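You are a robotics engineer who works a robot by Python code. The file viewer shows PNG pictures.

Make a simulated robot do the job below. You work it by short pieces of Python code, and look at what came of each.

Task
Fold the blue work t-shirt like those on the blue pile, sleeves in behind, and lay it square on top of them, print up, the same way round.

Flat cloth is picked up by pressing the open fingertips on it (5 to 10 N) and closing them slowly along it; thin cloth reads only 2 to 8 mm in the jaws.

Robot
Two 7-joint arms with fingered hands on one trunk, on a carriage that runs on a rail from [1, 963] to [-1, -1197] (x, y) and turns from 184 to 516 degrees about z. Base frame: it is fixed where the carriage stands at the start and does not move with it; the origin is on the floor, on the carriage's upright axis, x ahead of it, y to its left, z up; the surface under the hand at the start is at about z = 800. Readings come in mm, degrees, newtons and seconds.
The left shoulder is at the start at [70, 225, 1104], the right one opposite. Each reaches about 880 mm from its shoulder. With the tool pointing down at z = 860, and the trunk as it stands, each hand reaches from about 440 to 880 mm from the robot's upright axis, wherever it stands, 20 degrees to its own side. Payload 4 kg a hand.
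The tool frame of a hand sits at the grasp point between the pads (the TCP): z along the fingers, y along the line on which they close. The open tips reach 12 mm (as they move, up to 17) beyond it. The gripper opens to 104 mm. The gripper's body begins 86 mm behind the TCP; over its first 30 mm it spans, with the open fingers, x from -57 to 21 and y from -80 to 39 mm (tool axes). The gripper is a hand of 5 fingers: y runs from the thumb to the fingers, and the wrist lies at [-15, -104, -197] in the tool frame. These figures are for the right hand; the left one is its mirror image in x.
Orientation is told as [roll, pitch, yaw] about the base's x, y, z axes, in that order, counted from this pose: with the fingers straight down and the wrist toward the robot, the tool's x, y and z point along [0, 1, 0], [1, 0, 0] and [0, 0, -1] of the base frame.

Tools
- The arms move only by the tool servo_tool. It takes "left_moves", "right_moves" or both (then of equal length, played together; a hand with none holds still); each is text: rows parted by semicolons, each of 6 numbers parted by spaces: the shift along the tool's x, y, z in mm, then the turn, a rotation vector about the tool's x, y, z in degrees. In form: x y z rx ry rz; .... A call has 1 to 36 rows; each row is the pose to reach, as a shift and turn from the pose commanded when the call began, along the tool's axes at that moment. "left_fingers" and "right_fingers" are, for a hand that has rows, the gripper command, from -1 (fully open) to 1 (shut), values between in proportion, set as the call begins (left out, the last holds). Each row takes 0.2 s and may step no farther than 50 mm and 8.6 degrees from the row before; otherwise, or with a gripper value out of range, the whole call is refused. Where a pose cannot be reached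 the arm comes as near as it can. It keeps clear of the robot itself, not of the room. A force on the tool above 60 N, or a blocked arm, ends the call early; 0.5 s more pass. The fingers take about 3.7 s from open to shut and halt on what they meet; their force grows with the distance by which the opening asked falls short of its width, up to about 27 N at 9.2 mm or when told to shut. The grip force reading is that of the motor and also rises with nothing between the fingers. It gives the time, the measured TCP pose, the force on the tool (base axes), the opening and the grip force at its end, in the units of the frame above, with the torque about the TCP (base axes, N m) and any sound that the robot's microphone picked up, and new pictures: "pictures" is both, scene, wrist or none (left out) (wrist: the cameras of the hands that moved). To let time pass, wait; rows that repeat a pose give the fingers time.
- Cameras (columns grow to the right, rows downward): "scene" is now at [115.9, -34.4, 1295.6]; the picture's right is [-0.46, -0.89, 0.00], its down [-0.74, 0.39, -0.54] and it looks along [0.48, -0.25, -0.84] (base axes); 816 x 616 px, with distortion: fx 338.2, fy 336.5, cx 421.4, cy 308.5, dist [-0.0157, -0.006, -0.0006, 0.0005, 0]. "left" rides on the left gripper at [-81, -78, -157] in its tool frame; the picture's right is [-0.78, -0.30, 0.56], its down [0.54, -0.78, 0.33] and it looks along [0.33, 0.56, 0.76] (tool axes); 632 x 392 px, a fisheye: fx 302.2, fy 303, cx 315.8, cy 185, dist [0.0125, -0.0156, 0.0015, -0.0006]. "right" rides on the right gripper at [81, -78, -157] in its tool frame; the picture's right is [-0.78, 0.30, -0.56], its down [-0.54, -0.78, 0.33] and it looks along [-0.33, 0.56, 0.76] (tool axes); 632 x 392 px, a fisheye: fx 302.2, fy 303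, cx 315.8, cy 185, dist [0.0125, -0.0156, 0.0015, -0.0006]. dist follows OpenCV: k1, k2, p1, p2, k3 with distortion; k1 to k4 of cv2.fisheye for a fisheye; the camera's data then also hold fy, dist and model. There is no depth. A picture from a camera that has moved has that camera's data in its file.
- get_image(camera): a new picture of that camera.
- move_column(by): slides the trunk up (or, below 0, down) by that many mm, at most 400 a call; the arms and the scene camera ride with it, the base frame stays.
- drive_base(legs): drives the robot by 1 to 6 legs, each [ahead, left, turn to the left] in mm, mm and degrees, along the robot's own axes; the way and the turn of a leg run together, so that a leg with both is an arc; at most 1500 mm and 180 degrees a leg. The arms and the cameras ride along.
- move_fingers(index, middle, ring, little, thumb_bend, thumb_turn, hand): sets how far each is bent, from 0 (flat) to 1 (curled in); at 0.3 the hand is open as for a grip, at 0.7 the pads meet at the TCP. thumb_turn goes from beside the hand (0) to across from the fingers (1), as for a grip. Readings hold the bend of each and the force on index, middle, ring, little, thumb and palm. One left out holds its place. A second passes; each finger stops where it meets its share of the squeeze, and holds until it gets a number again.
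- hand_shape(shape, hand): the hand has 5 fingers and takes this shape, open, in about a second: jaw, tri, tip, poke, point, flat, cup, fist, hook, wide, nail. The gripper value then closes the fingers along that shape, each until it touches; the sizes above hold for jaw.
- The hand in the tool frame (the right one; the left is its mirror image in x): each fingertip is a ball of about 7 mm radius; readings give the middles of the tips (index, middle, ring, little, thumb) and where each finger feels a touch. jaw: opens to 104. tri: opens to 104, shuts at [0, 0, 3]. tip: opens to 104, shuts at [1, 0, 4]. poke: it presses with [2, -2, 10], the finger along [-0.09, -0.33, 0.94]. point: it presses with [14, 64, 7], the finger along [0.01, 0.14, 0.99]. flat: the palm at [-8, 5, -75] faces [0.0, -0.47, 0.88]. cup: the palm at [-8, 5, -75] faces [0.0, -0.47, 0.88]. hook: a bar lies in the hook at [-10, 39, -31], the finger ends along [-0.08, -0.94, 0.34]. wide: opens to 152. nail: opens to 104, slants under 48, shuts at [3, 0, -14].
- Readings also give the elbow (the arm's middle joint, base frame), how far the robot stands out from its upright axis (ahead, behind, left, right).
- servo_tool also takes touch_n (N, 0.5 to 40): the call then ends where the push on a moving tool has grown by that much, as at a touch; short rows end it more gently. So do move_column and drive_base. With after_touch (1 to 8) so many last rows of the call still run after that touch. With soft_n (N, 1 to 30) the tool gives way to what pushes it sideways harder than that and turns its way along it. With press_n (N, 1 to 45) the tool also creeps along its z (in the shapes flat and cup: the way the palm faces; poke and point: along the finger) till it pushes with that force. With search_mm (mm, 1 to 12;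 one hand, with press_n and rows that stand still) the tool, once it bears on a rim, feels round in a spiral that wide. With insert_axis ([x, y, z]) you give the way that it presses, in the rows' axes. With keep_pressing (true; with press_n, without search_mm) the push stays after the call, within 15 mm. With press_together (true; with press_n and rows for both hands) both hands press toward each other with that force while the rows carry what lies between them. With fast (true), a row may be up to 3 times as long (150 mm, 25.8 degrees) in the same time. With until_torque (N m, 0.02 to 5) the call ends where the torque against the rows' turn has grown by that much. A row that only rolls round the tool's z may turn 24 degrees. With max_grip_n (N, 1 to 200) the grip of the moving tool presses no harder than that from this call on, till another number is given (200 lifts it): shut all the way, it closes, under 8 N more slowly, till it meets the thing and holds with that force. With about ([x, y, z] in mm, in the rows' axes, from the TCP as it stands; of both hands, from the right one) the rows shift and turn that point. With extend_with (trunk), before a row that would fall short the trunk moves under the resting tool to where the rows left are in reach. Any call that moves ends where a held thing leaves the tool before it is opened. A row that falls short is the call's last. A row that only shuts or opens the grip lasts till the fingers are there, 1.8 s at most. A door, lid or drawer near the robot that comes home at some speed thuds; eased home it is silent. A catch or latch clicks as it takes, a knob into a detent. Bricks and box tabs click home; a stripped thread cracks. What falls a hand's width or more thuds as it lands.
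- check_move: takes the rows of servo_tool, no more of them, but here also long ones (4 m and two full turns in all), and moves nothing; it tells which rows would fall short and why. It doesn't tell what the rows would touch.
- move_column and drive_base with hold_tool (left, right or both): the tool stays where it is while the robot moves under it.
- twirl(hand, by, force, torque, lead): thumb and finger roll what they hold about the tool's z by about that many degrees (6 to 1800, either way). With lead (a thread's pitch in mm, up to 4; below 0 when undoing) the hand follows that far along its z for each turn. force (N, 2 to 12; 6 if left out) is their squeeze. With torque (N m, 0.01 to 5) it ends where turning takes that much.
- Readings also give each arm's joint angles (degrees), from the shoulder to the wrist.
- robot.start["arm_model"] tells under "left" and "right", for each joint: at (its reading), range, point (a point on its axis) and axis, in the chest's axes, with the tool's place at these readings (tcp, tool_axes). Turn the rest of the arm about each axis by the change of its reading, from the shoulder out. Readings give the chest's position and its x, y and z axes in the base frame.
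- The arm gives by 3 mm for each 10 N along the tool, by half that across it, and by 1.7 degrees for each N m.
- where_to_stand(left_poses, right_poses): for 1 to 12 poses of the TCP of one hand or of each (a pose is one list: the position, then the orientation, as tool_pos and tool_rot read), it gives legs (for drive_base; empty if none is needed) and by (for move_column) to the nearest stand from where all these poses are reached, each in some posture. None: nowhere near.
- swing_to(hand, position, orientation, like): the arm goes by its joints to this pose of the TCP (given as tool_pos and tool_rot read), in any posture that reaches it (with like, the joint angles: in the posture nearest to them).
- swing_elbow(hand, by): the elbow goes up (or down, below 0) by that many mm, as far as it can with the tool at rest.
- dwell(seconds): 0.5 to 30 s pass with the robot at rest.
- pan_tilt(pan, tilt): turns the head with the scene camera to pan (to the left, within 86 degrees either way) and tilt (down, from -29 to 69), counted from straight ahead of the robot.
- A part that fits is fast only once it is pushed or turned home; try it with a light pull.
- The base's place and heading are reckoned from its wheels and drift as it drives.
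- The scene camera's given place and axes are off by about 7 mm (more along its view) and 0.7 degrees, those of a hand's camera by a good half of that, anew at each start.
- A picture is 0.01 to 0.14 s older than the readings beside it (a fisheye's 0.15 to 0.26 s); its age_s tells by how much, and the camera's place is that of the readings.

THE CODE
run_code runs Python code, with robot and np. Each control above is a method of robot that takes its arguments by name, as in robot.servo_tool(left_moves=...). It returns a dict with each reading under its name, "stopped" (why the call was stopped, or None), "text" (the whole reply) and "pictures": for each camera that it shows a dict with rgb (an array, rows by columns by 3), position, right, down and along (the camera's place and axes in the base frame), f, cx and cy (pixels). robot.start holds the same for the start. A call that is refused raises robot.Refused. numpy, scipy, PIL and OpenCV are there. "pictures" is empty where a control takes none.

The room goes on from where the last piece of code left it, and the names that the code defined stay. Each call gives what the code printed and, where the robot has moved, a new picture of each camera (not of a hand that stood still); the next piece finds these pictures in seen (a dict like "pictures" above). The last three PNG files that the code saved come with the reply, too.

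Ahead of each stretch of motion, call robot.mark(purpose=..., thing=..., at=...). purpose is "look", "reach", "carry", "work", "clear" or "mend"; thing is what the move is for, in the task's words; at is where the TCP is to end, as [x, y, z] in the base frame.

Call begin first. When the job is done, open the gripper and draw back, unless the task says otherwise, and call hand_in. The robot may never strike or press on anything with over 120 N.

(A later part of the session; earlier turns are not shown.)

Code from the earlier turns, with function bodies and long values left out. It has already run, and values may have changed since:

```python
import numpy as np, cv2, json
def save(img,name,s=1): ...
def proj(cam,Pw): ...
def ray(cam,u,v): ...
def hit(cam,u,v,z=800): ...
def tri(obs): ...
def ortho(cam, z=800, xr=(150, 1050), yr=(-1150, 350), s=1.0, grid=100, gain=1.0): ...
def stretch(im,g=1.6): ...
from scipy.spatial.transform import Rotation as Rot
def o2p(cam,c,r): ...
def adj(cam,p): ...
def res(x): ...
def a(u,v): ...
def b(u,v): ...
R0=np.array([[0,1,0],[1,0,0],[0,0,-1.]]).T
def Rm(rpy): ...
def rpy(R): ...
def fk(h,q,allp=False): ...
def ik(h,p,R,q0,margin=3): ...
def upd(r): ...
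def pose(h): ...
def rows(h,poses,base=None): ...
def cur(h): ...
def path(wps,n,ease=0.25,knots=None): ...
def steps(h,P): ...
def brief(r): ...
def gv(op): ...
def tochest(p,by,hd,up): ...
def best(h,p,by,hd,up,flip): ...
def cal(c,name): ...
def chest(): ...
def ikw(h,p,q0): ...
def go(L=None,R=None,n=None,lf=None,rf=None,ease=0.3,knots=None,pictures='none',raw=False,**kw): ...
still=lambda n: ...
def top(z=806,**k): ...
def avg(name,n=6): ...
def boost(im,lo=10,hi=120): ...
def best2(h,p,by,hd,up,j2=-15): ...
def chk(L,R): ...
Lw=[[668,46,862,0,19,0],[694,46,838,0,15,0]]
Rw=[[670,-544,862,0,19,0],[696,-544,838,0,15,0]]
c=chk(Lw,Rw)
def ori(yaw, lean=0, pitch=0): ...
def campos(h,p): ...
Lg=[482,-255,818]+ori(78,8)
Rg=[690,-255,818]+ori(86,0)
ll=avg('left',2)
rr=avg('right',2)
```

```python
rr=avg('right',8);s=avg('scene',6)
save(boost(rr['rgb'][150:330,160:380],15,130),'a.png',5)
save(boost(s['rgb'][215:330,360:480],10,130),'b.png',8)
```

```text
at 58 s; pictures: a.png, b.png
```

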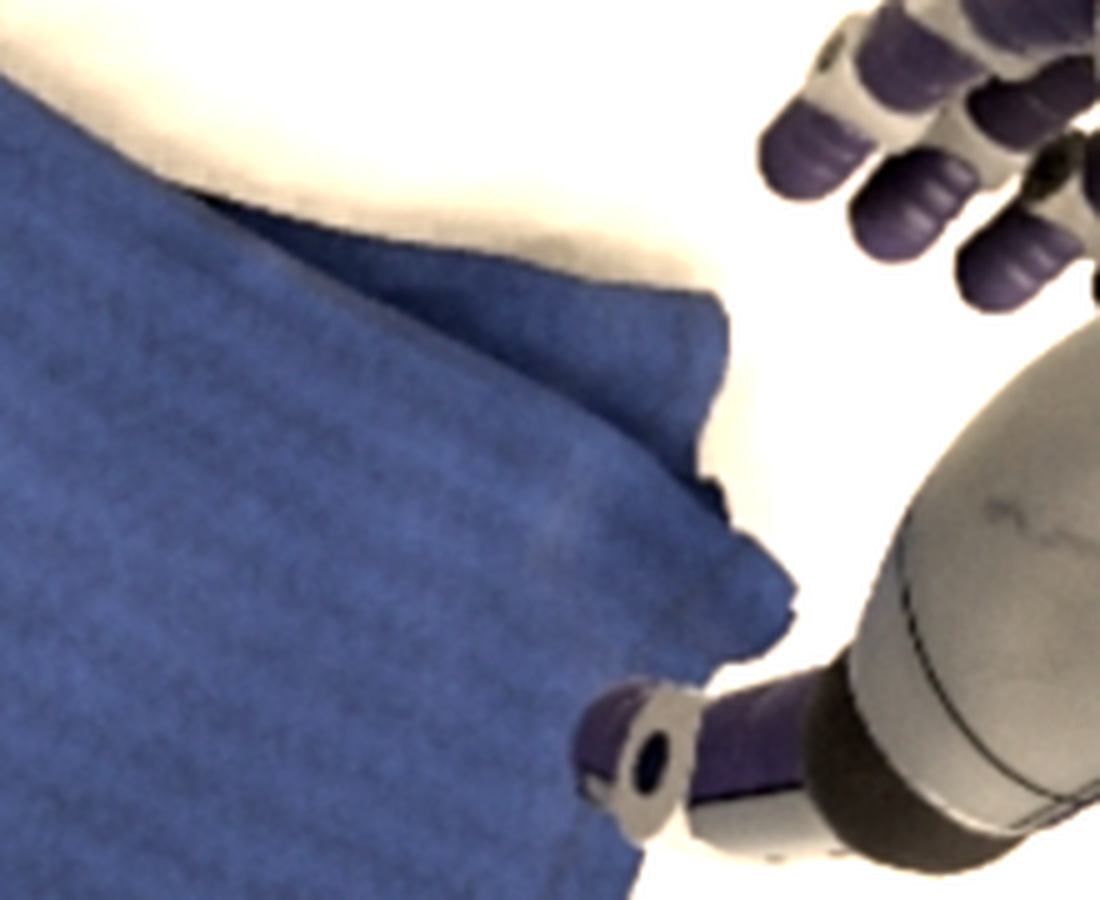

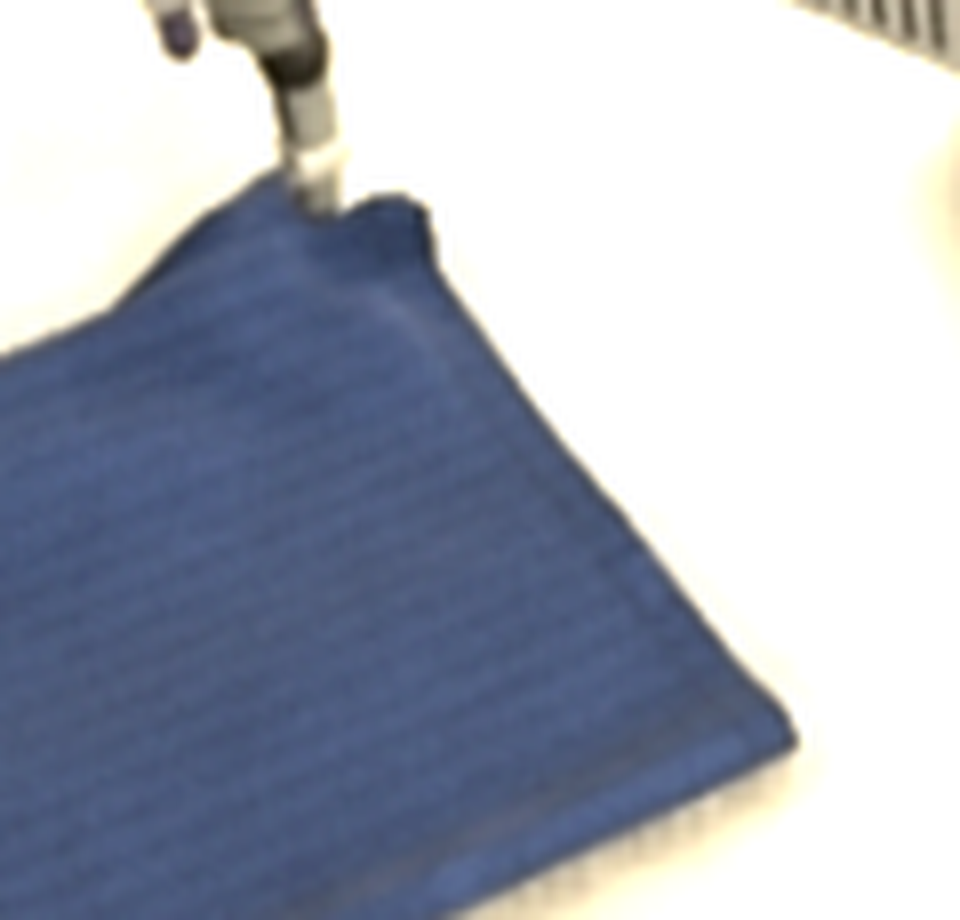

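```python
robot.mark(purpose='reach',thing='middle of the blue t-shirt, at both edges',at=[688,-255,818])
r=upd(robot.drive_base(legs=[[0,-160,0],[0,0,30]]));brief(r)
top(z=812)
for name,(Lg,Rg) in {'a':([484,-255,816]+ori(78,6),[686,-255,816]+ori(86,0)),'b':([484,-255,816]+ori(82,6),[686,-255,816]+ori(90,0)),'c':([484,-255,816]+ori(72,6),[686,-255,816]+ori(86,0))}.items():
    Lw=[[470,-150,900]+ori(65,4),Lg[:2]+[850]+Lg[3:],Lg,[Lg[0],-300,1000]+Lg[3:],[Lg[0],-400,1180]+Lg[3:]]
    Rw=[[705,-270,890]+ori(65,0),Rg[:2]+[850]+Rg[3:],Rg,[Rg[0],-300,1000]+Rg[3:],[Rg[0],-400,1180]+Rg[3:]]
    print(name,chk(Lw,Rw))
```

```text
t 61.3 stopped None
left [440.3, 168.0, 905.2] [-0.3, 2.7, 30.3] F [-0.3, 0.0, 0.2] open 65.7 grip 0.1 ff [0.0, 0.1, 0.0, 0.0, 0.0, 0.1]
   q [64.8, 42.8, -81.7, 69.6, 55.0, -45.8, 37.9] elbow [43.0, 98.0, 1193.0]
right [720.9, -306.1, 903.7] [-0.2, 2.9, 30.1] F [0.2, 0.0, -0.1] open 66.8 grip 0.0 ff [0.1, 0.1, 0.0, 0.0, 0.0, 0.0]
   q [51.1, 33.7, -56.1, 70.9, 38.7, -58.7, 34.0] elbow [465.0, -630.0, 1128.0]
chest [0.7, -439.5, 1302.7] robot [1.3, -438.6, 30.8]
a ["left hand would fall short: row 5 (row 5: the arm would meet the robot's body; short by 62.0 mm and 0.0 degrees; no clear posture reaches the last pose from here; it does with the tool turned by [-15.0, 3.0, -2.0] degrees about the base axes; with extend_with the robot looks for a place from which the rows are in reach)"]
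b ["left hand would fall short: row 5 (row 5: the arm would meet the robot's body; short by 77.0 mm and 0.0 degrees; no clear posture reaches the last pose from here; it does with the tool turned by [-15.0, 2.0, -2.0] degrees about the base axes; with extend_with the robot looks for a place from which the rows are in reach)"]
c ["left hand would fall short: row 5 (row 5: the arm would meet the robot's body; short by 41.0 mm and 0.0 degrees; no clear posture reaches the last pose from here; it does with the tool turned by [-14.0, 5.0, -2.0] degrees about the base axes; with extend_with the robot looks for a place from which the rows are in reach)"]
at 61 s; pictures: scene, right, left, o1.png
```

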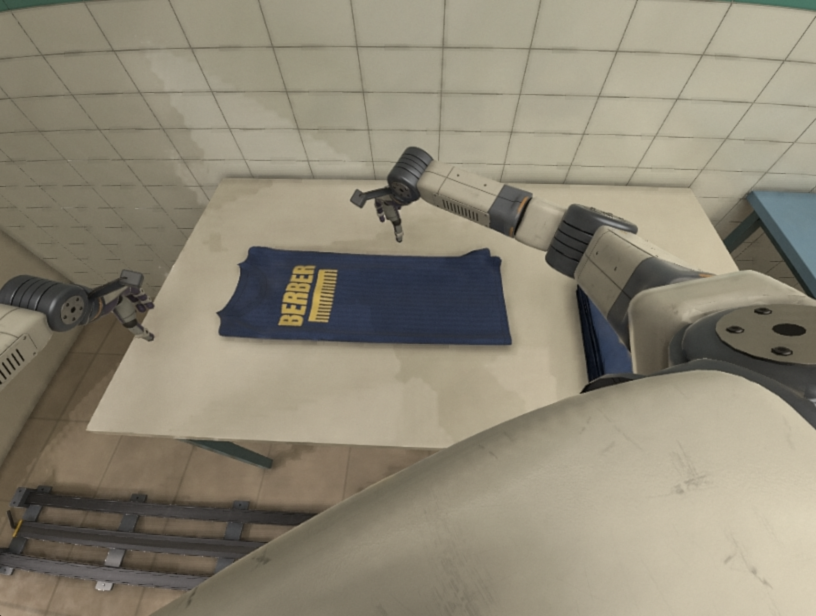

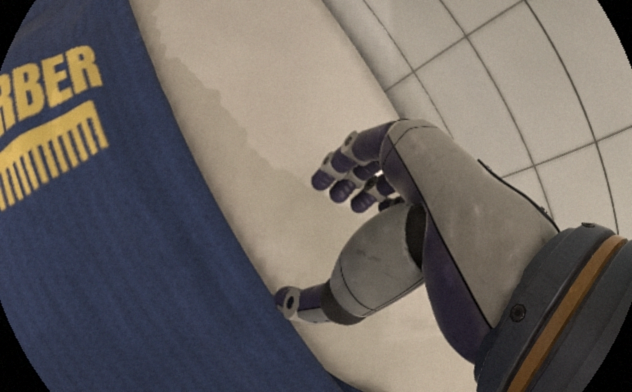

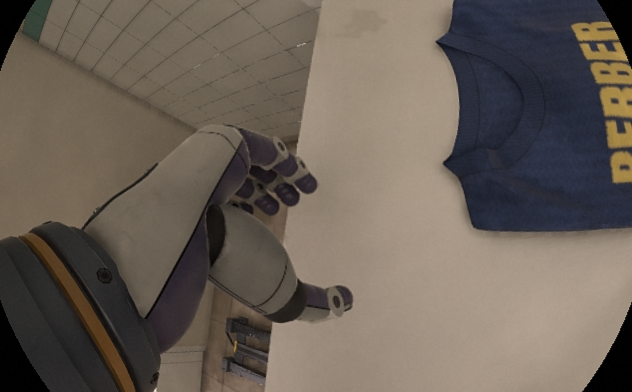

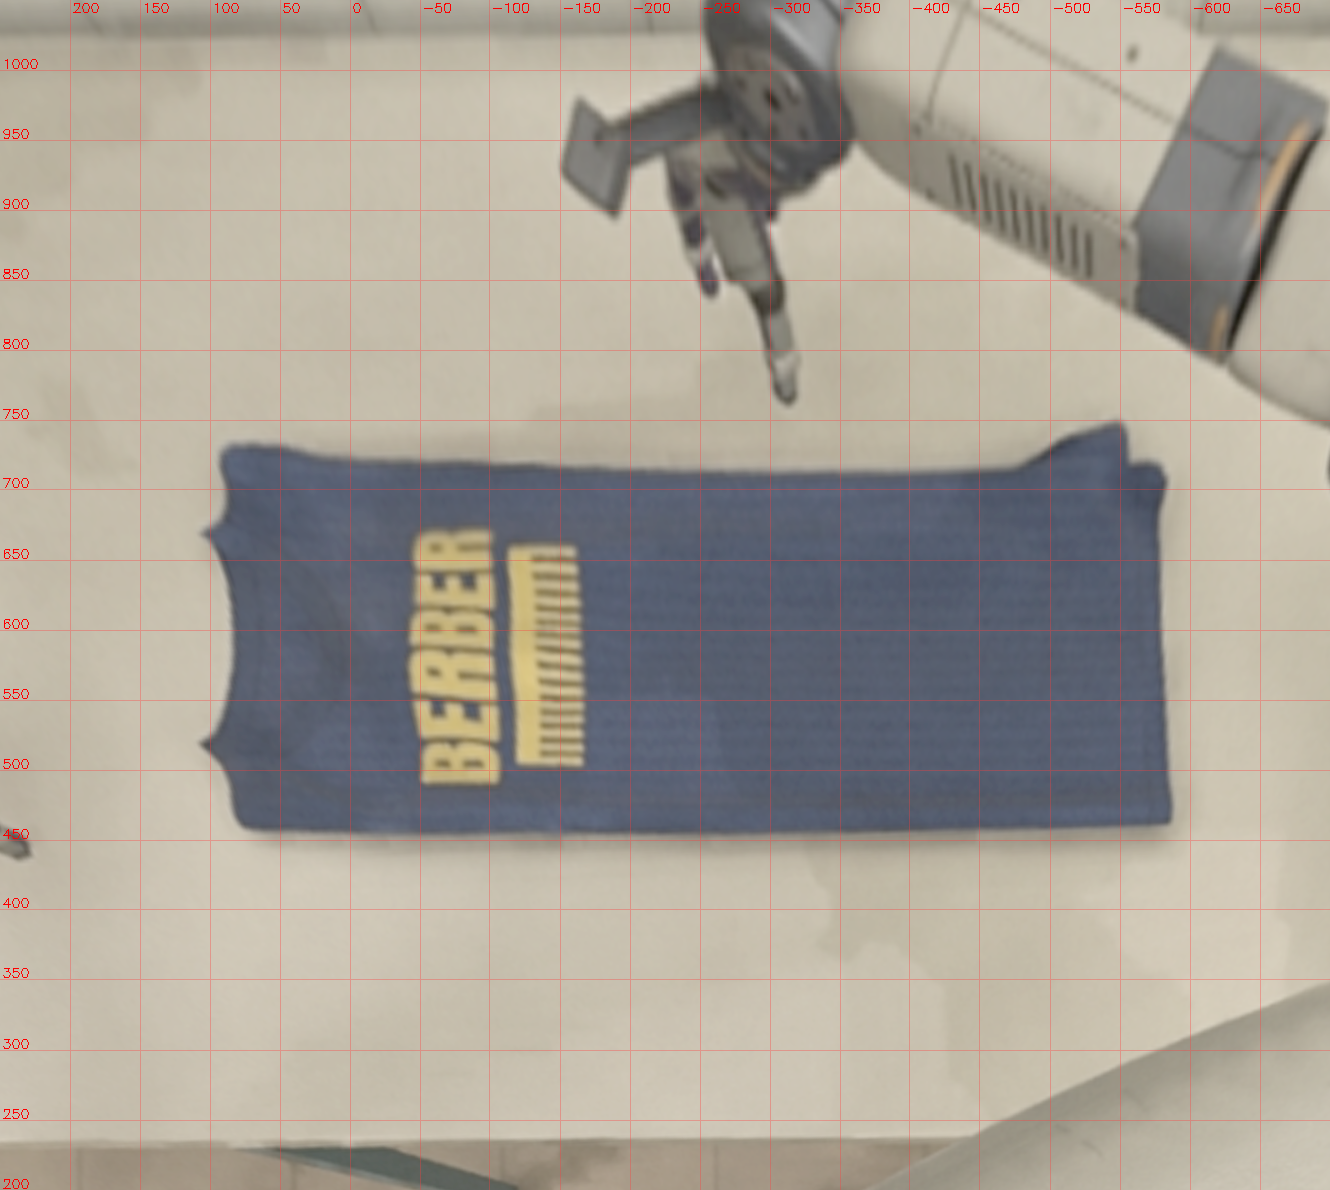

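```python
Lg=[483,-251,816]+ori(80,5,-1);Rg=[686,-251,816]+ori(88,0,-1)
Lw=[[462,-90,905]+ori(58,3),[481,-240,868]+ori(78,5,-1),Lg[:2]+[846]+Lg[3:]]
Rw=[[702,-277,895]+ori(60,0),[688,-254,865]+ori(85,0,-1),Rg[:2]+[846]+Rg[3:]]
PL=path([cur('left')]+Lw,17,0.25,[0,5,8.6,10]);PR=path([cur('right')]+Rw,17,0.25,[0,5,8.6,10])
print(steps('left',PL),steps('right',PR));c=chk(PL,PR);print(c)
if 'every row' in c[0]:
    r=go(L=PL,R=PR,raw=True,lf=gv(70),rf=gv(70),pictures='both')
    ll=avg('left',2);rr=avg('right',2)
    save(ortho(ll,z=812,xr=(400,780),yr=(-380,160),s=2,grid=50,gain=1.8),'o2.png')
    save(ortho(rr,z=812,xr=(400,780),yr=(-380,160),s=2,grid=50,gain=1.8),'o3.png')
```

```text
(np.float64(38.9), np.float64(4.9)) (np.float64(9.3), np.float64(6.0))
['every row is in reach']
t 65.2 stopped None
left [483.7, -251.2, 846.2] [-4.9, -1.1, 79.8] F [-0.1, 0.1, 0.2] open 67.1 grip 0.0 ff [0.0, 0.1, 0.0, 0.0, 0.0, 0.0]
   q [51.0, -7.7, -87.3, 67.5, 17.7, -102.0, 126.4] elbow [204.0, -134.0, 1092.0]
right [685.9, -251.1, 846.5] [0.1, -1.2, 88.0] F [0.1, -0.1, -0.1] open 68.2 grip 0.0 ff [0.0, 0.0, 0.0, 0.0, 0.0, 0.0]
   q [53.5, 22.2, -53.5, 41.9, 85.8, -53.5, -58.9] elbow [461.0, -561.0, 1121.0]
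chest [0.2, -439.4, 1302.0] robot [1.3, -438.6, 30.8]
at 65 s; pictures: scene, right, left, o2.png, o3.png
```

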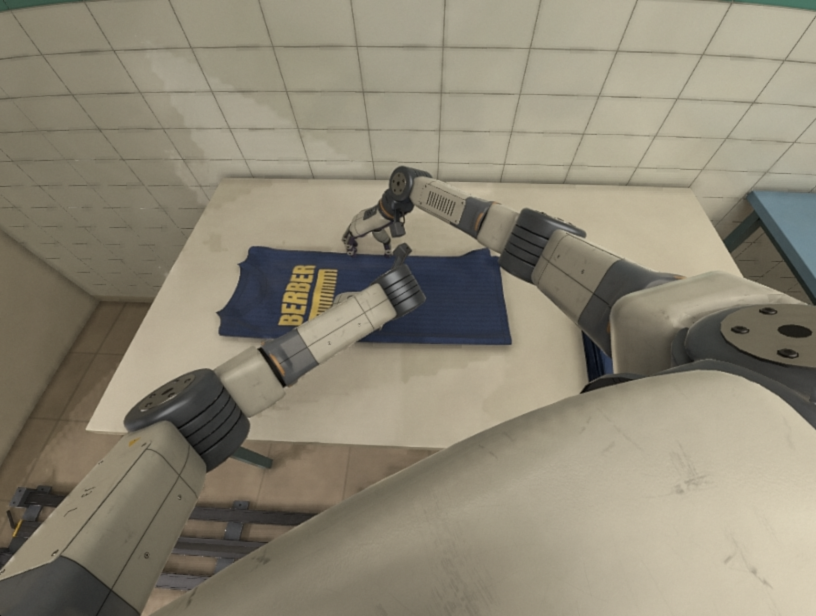

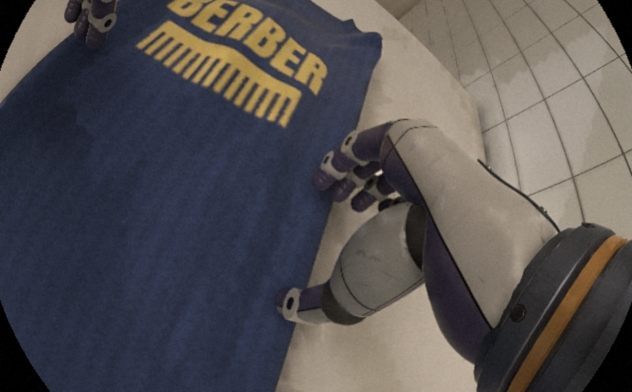

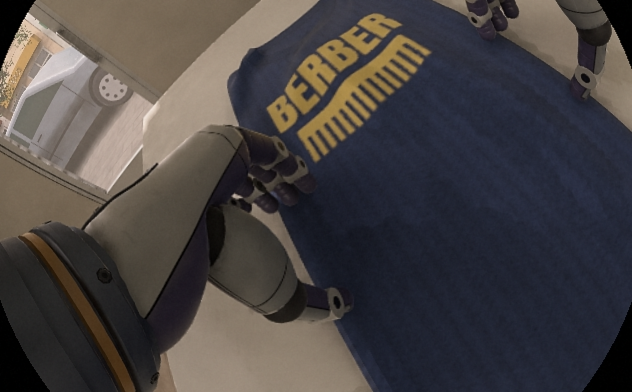

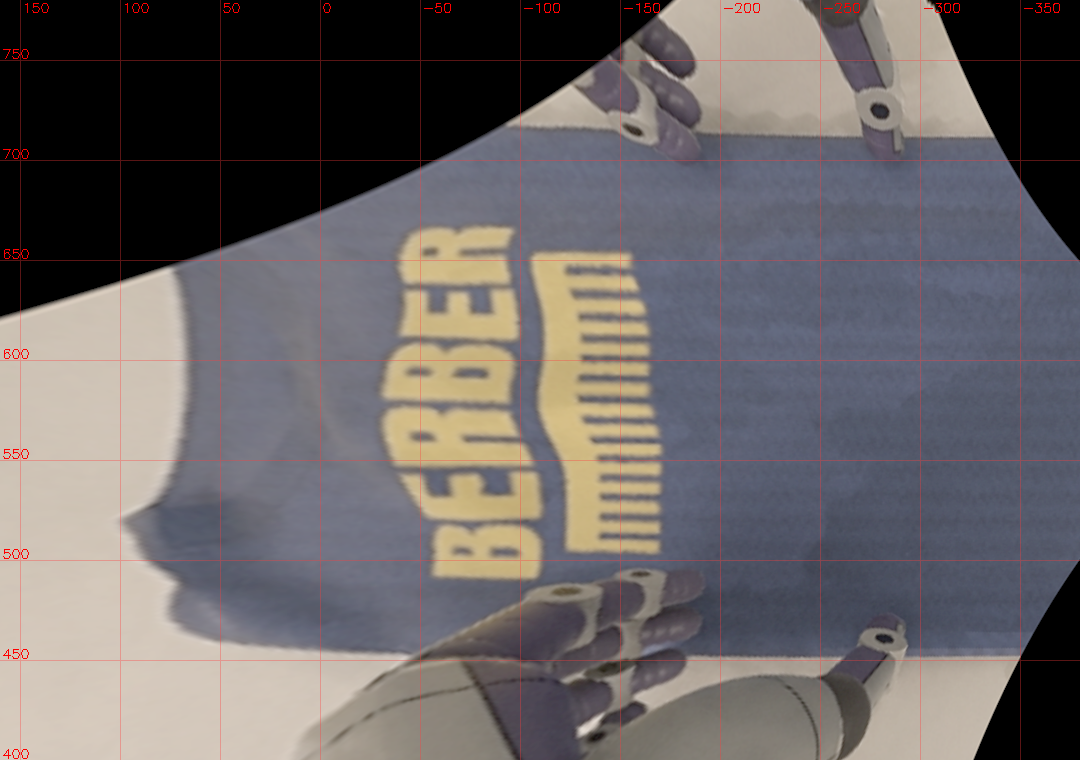

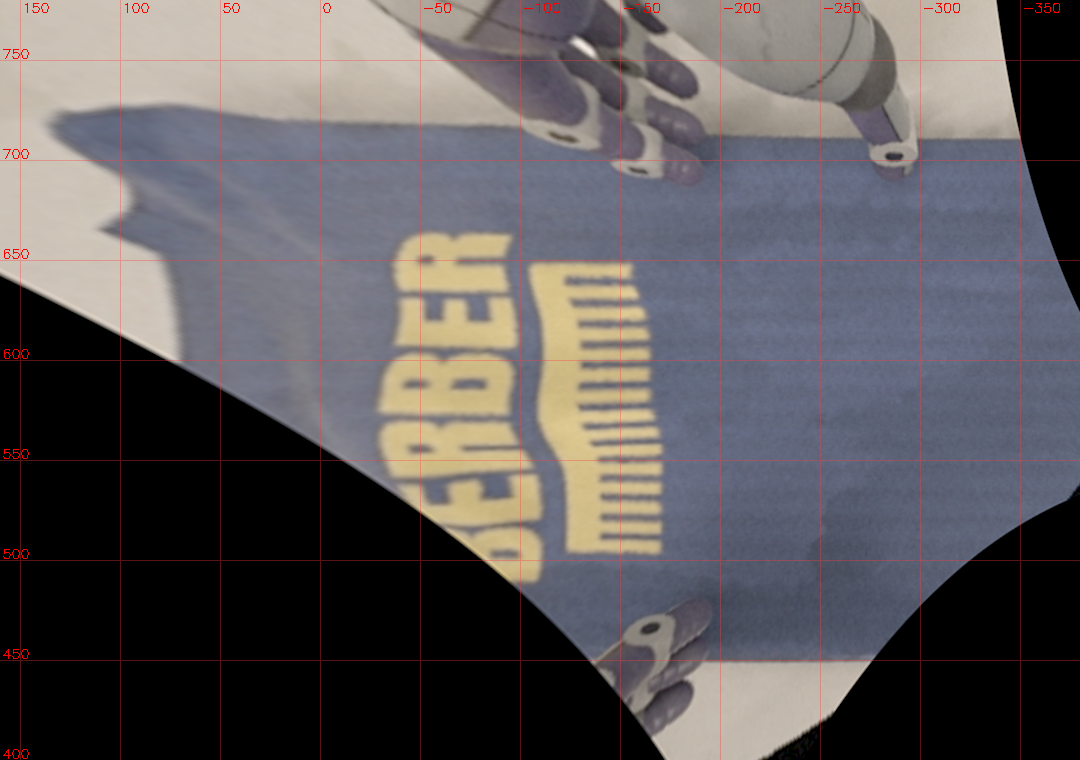

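```python
r=go(L=[[483,-251,819]+Lg[3:]],R=[[685,-251,819]+Rg[3:]],n=4,ease=0.4)
r=upd(robot.servo_tool(left_moves=still(5),right_moves=still(5),press_n=8));brief(r);print(r['left_ft_torque'],r['right_ft_torque'])
if r['stopped'] is None and min(r['left_wrist_force'][2],r['right_wrist_force'][2])>4:
    r=upd(robot.servo_tool(left_moves=still(12),right_moves=still(12),left_fingers=1,right_fingers=1,press_n=8));brief(r)
    print(r['left_fingertips'],r['right_fingertips'])
rr=avg('right',3);ll=avg('left',3)
save(boost(rr['rgb'][0:392,0:420]),'a.png',2.5)
save(boost(ll['rgb'][0:392,212:632]),'b.png',2.5)
top(z=812)
```

```text
t 66.4 stopped None
left [482.7, -251.2, 819.2] [-5.0, -1.2, 80.3] F [-0.3, -0.2, 0.3] open 67.2 grip 0.0 ff [0.1, 0.0, 0.1, 0.0, 0.0, 0.0]
   q [48.9, -8.9, -88.0, 62.9, 16.1, -98.4, 127.0] elbow [199.0, -145.0, 1084.0]
right [685.1, -250.8, 819.0] [0.0, -0.7, 88.0] F [-0.2, -0.3, 0.4] open 68.4 grip 0.2 ff [0.1, 0.0, 0.0, 0.1, 0.0, 0.0]
   q [53.2, 18.7, -52.4, 34.5, 86.5, -52.2, -64.5] elbow [454.0, -542.0, 1116.0]
chest [0.0, -439.4, 1302.0] robot [1.3, -438.6, 30.8]
t 67.7 stopped None
left [483.0, -251.2, 815.0] [-5.2, -0.9, 80.5] F [-0.8, 1.0, 8.0] open 71.5 grip 0.1 ff [0.1, 0.0, 0.0, 0.0, 0.0, 0.1]
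   q [48.5, -9.2, -87.9, 61.7, 15.9, -97.4, 127.0] elbow [199.0, -147.0, 1082.0]
right [685.0, -249.7, 815.4] [-0.1, -0.8, 88.0] F [-1.4, -1.1, 7.3] open 70.1 grip 0.1 ff [0.1, 0.0, 0.1, 0.0, 0.0, 0.0]
   q [53.5, 17.4, -51.9, 31.8, 86.9, -51.9, -66.4] elbow [453.0, -535.0, 1116.0]
chest [-2.2, -440.0, 1302.1] robot [1.3, -438.6, 30.8]
[-0.02, 0.01, 0.01] [-0.03, -0.04, -0.01]
t 73.5 stopped None
left [483.0, -252.3, 815.4] [-5.3, -0.8, 80.4] F [-1.1, -0.5, 8.0] open 0.0 grip 27.3 ff [0.0, 0.0, 0.0, 0.0, 0.0, 0.1]
   q [48.4, -9.2, -87.8, 61.8, 15.8, -97.4, 126.9] elbow [199.0, -147.0, 1082.0]
right [685.7, -250.1, 815.4] [-0.3, -0.8, 88.1] F [0.1, -0.7, 8.1] open 0.8 grip 27.0 ff [0.2, 0.0, 0.0, 0.0, 0.1, 0.0]
   q [53.5, 17.4, -51.8, 31.7, 86.9, -51.9, -66.6] elbow [453.0, -535.0, 1116.0]
chest [-2.2, -440.2, 1302.0] robot [1.3, -438.6, 30.8]
[[-6.4, 5.3, 4.7], [10.4, 5.1, 2.8], [27.9, 0.8, 0.5], [43.0, 1.3, -12.2], [-1.4, -13.1, 2.8]] [[5.7, -1.5, 3.6], [-10.9, -1.1, 3.9], [-28.6, -1.2, -0.1], [-43.3, 38.2, -10.9], [1.5, -19.7, 1.8]]
at 74 s; pictures: scene, right, left, a.png, b.png, o1.png
```

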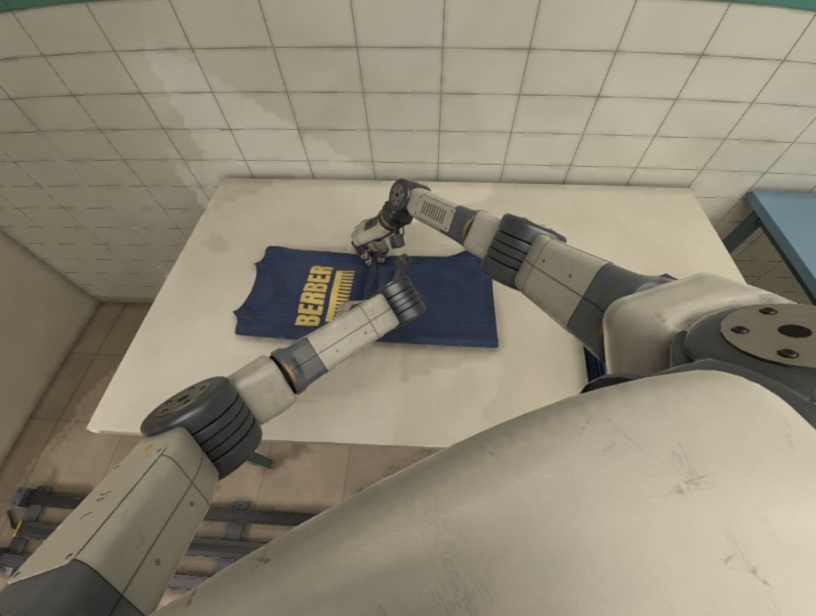

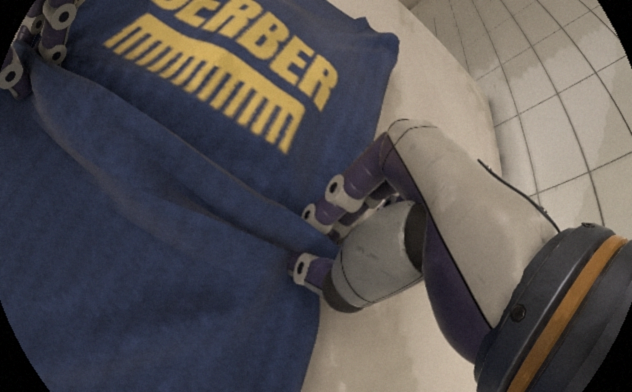

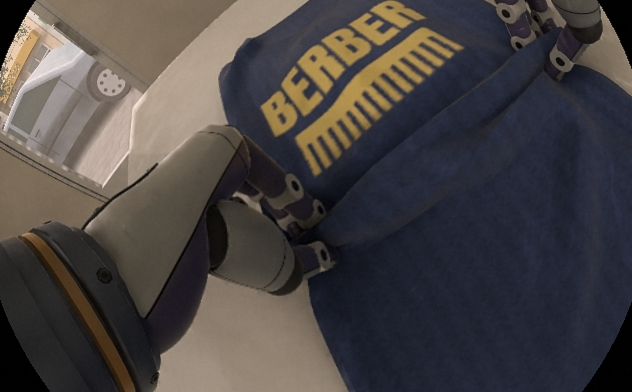

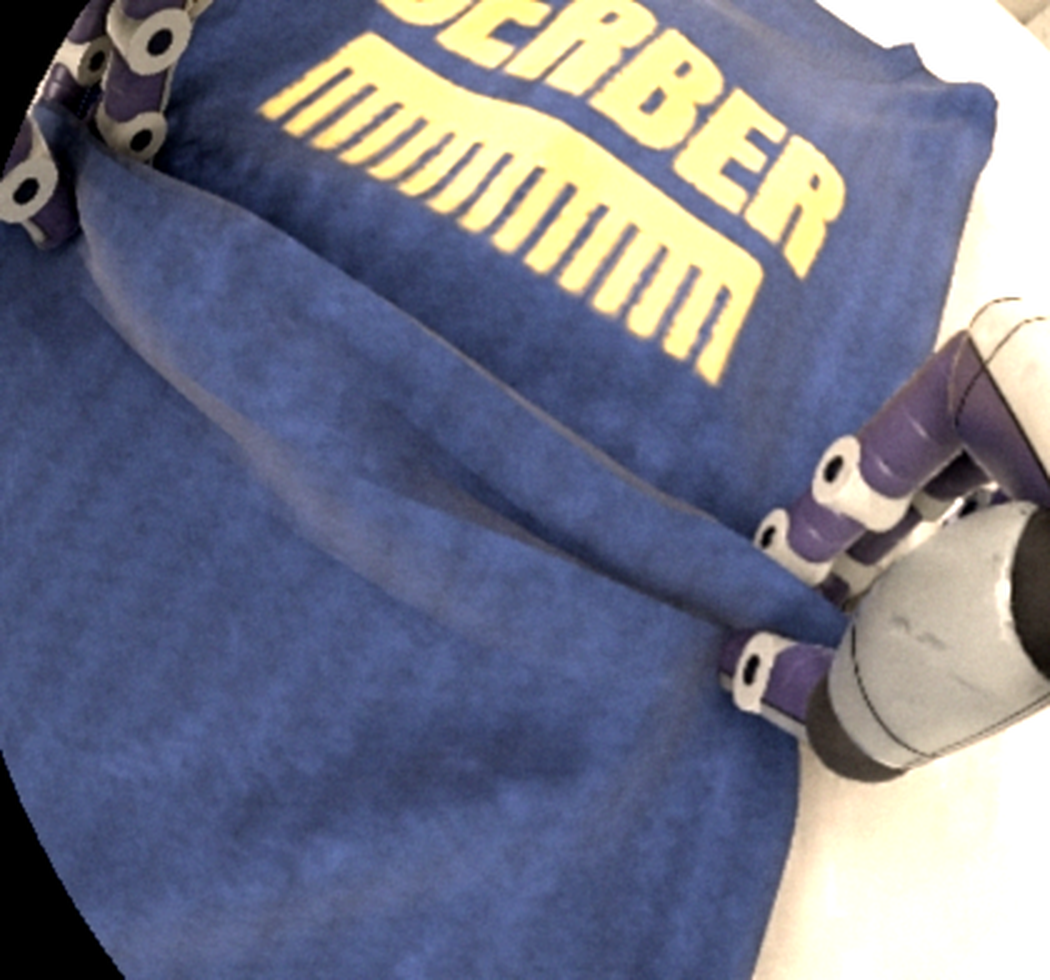

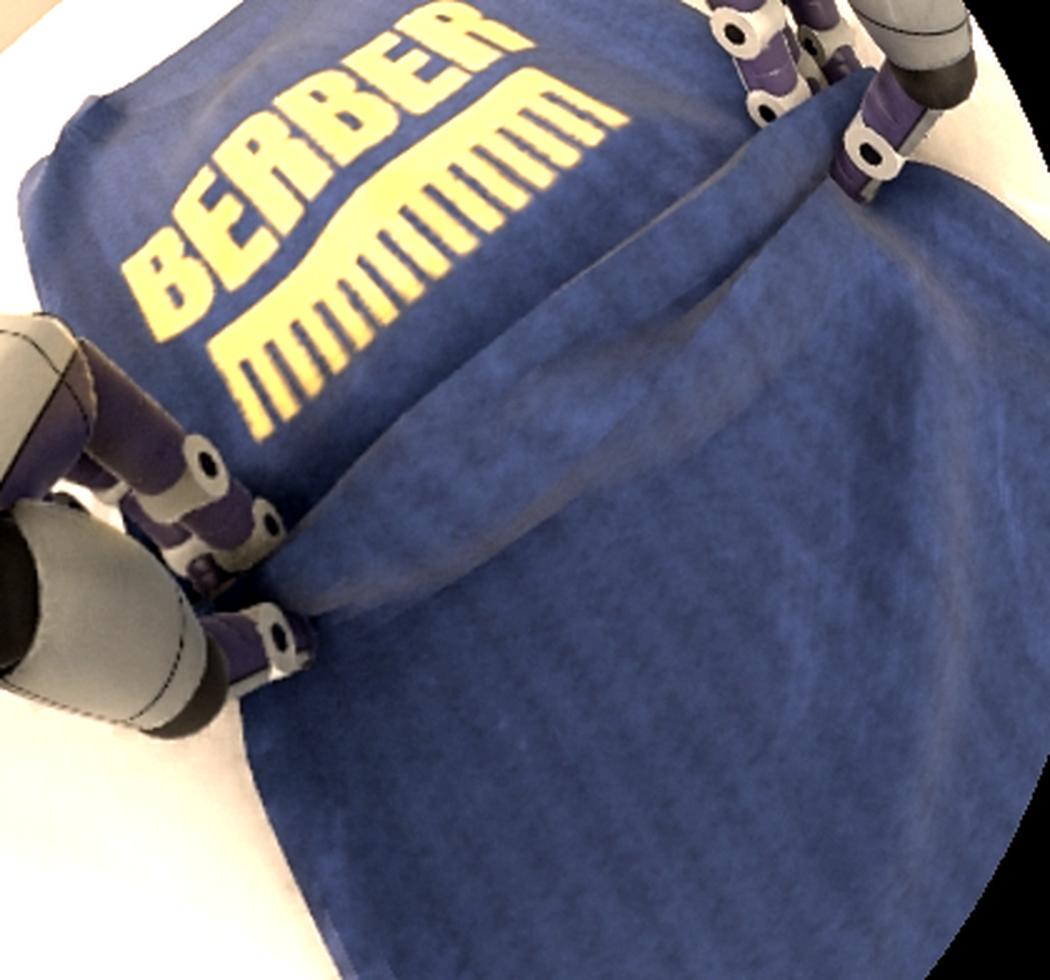

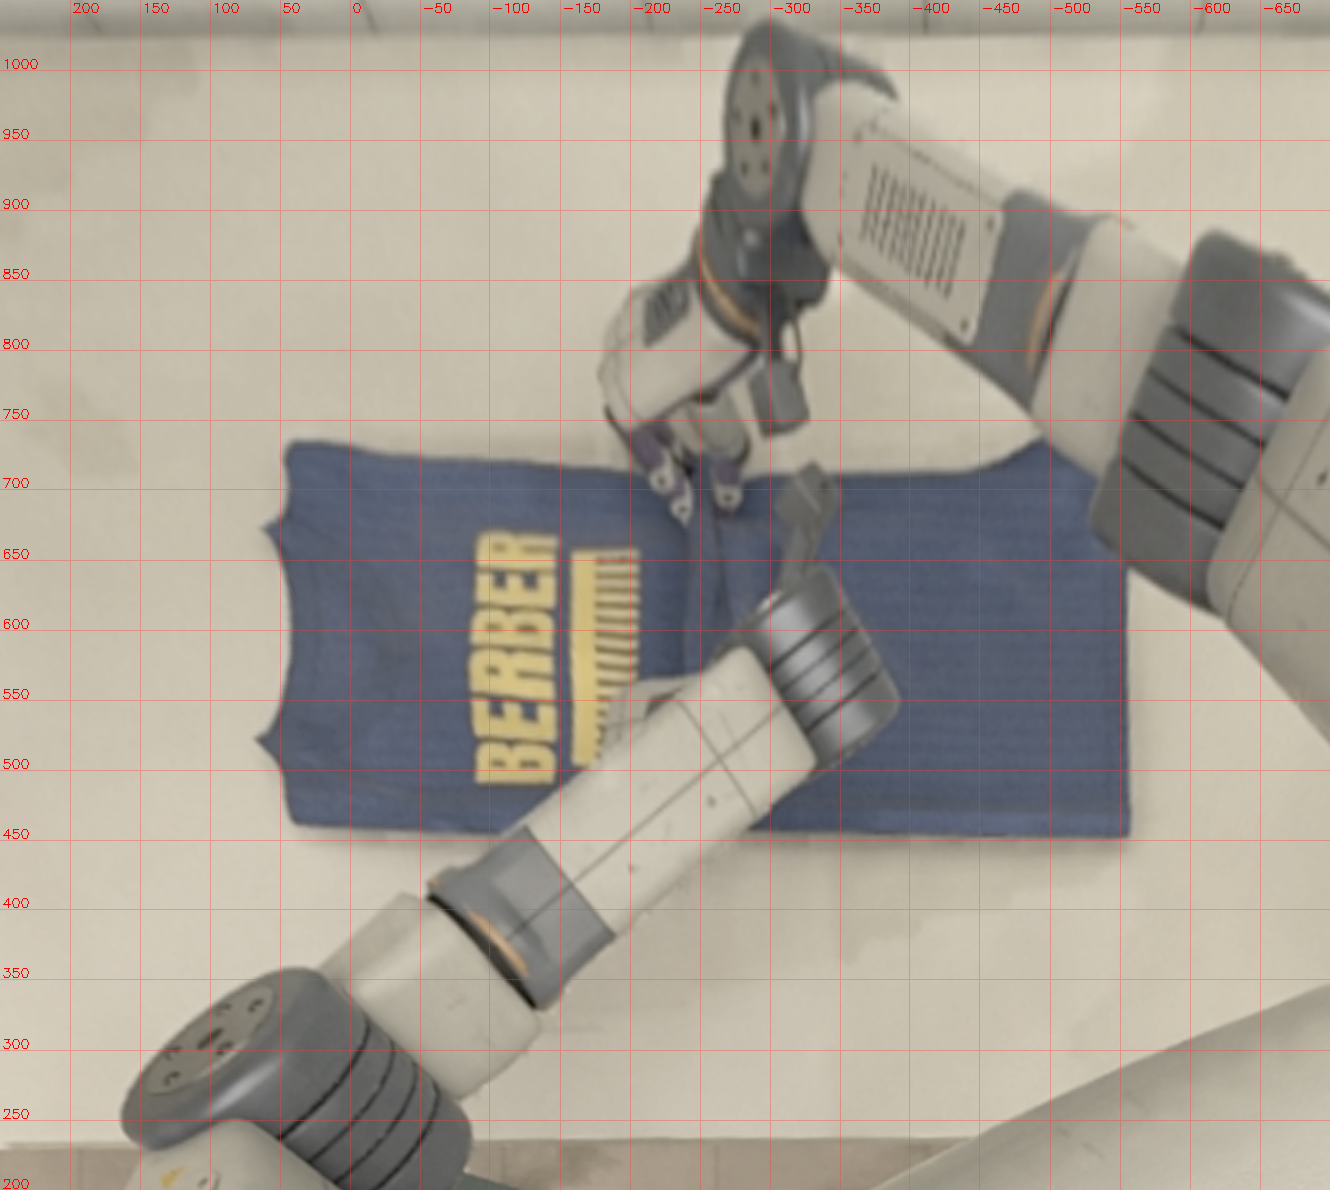

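```python
robot.mark(purpose='work',thing='lift the blue t-shirt by its middle to fold it in half',at=[686,-175,1165])
l0=cur('left');r0=cur('right')
Lw=[[483,-248,850]+list(l0[3:]),[483,-215,940]+list(l0[3:]),[483,-180,1030]+list(l0[3:])]
Rw=[[686,-246,850]+list(r0[3:]),[686,-213,940]+list(r0[3:]),[686,-178,1030]+list(r0[3:])]
c=chk(Lw,Rw);print(c)
if 'every row' in c[0]:
    r=go(L=Lw,R=Rw,n=14,ease=0.3,pictures='both')
    s=avg('scene',3);save(boost(s['rgb'][130:400,180:560],10,160),'a.png',3)
```

```text
['every row is in reach']
t 77.1 stopped None
left [483.4, -178.5, 1025.6] [-5.1, -0.8, 80.4] F [-0.4, -0.4, -0.4] open 0.0 grip 26.6 ff [0.0, 0.0, 0.1, 0.1, 0.0, 0.0]
   q [79.3, 5.0, -91.7, 89.0, 48.1, -109.8, 131.2] elbow [230.0, -32.0, 1239.0]
right [686.4, -178.3, 1024.4] [0.0, -0.7, 88.0] F [-0.1, 0.0, -0.9] open 0.4 grip 26.8 ff [0.0, 0.0, 0.0, 0.1, 0.1, 0.1]
   q [68.5, 19.9, -54.6, 50.3, 79.6, -66.2, -39.1] elbow [490.0, -529.0, 1194.0]
chest [0.2, -439.2, 1302.6] robot [1.3, -438.6, 30.8]
at 78 s; pictures: scene, right, left, a.png
```

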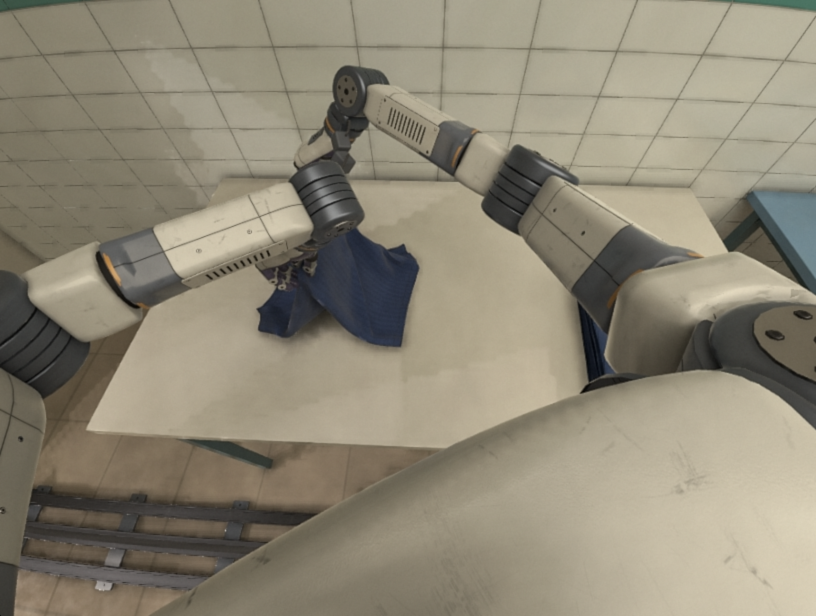

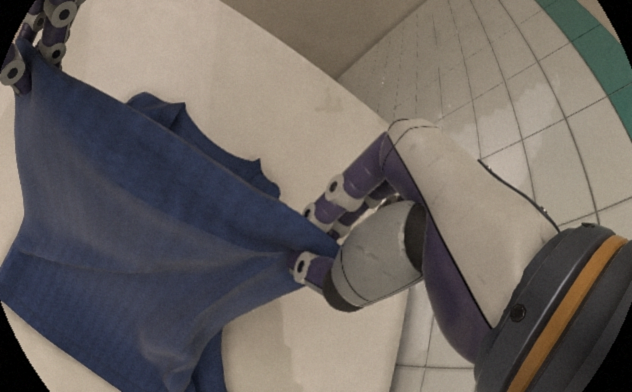

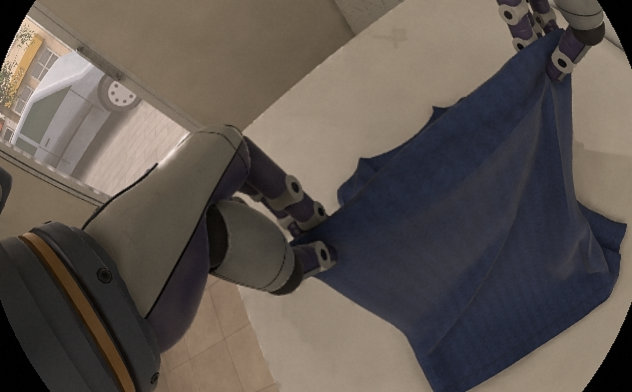

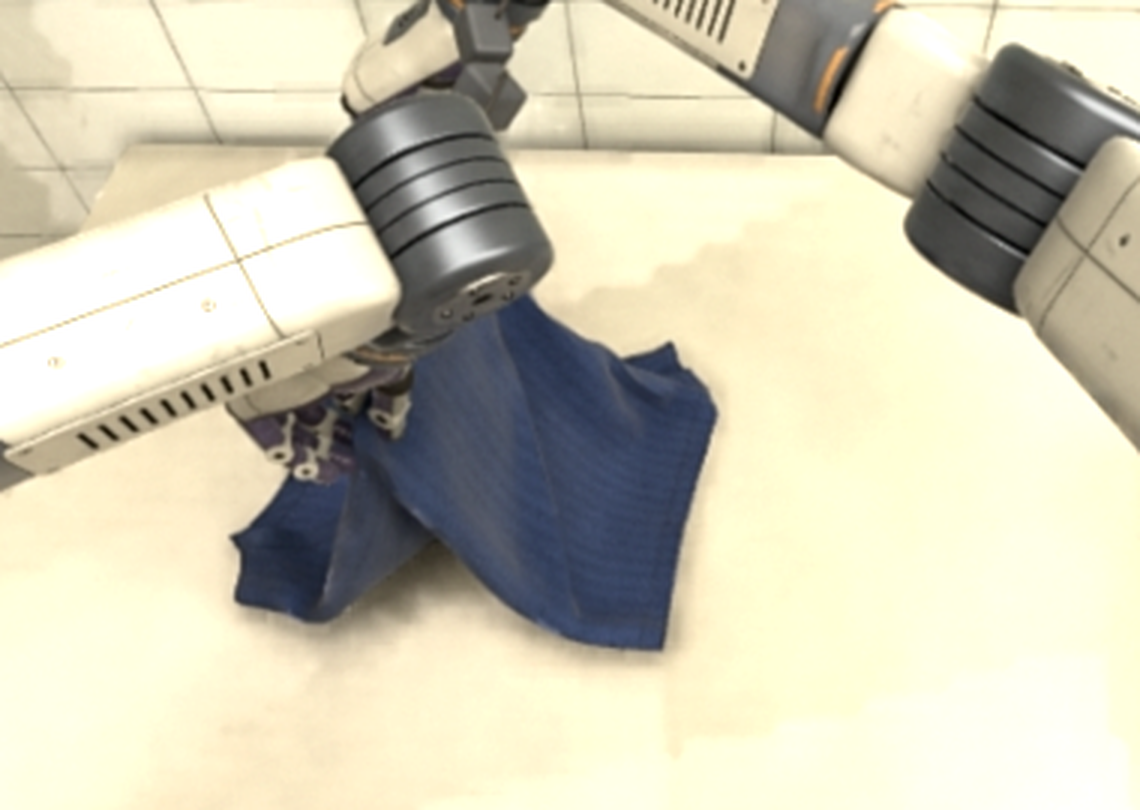

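```python
robot.mark(purpose='carry',thing='folded blue t-shirt to the blue pile',at=[686,-178,1163])
r=upd(robot.move_column(by=138));brief(r)
s=avg('scene',3);save(boost(s['rgb'][130:420,180:560],10,160),'a.png',3)
rr=avg('right',3);ll=avg('left',3)
save(boost(rr['rgb'][0:392,0:420]),'b.png',2.5)
save(boost(ll['rgb'][0:392,212:632]),'c.png',2.5)
```

```text
t 80.1 stopped None
left [484.4, -178.9, 1163.4] [-5.1, -0.8, 80.4] F [-0.1, -0.1, -0.4] open 0.0 grip 27.1 ff [0.0, 0.1, 0.0, 0.0, 0.0, 0.0]
   q [79.6, 4.9, -91.8, 88.9, 48.5, -109.7, 131.3] elbow [230.0, -32.0, 1377.0]
right [686.5, -178.2, 1161.5] [0.0, -0.7, 88.0] F [0.4, 0.0, -1.1] open 0.5 grip 26.6 ff [0.0, 0.0, 0.0, 0.0, 0.0, 0.0]
   q [68.9, 20.2, -55.8, 50.4, 80.6, -65.8, -38.9] elbow [491.0, -530.0, 1333.0]
chest [0.6, -439.2, 1439.2] robot [1.3, -438.6, 30.8]
at 82 s; pictures: scene, right, left, a.png, b.png, c.png
```

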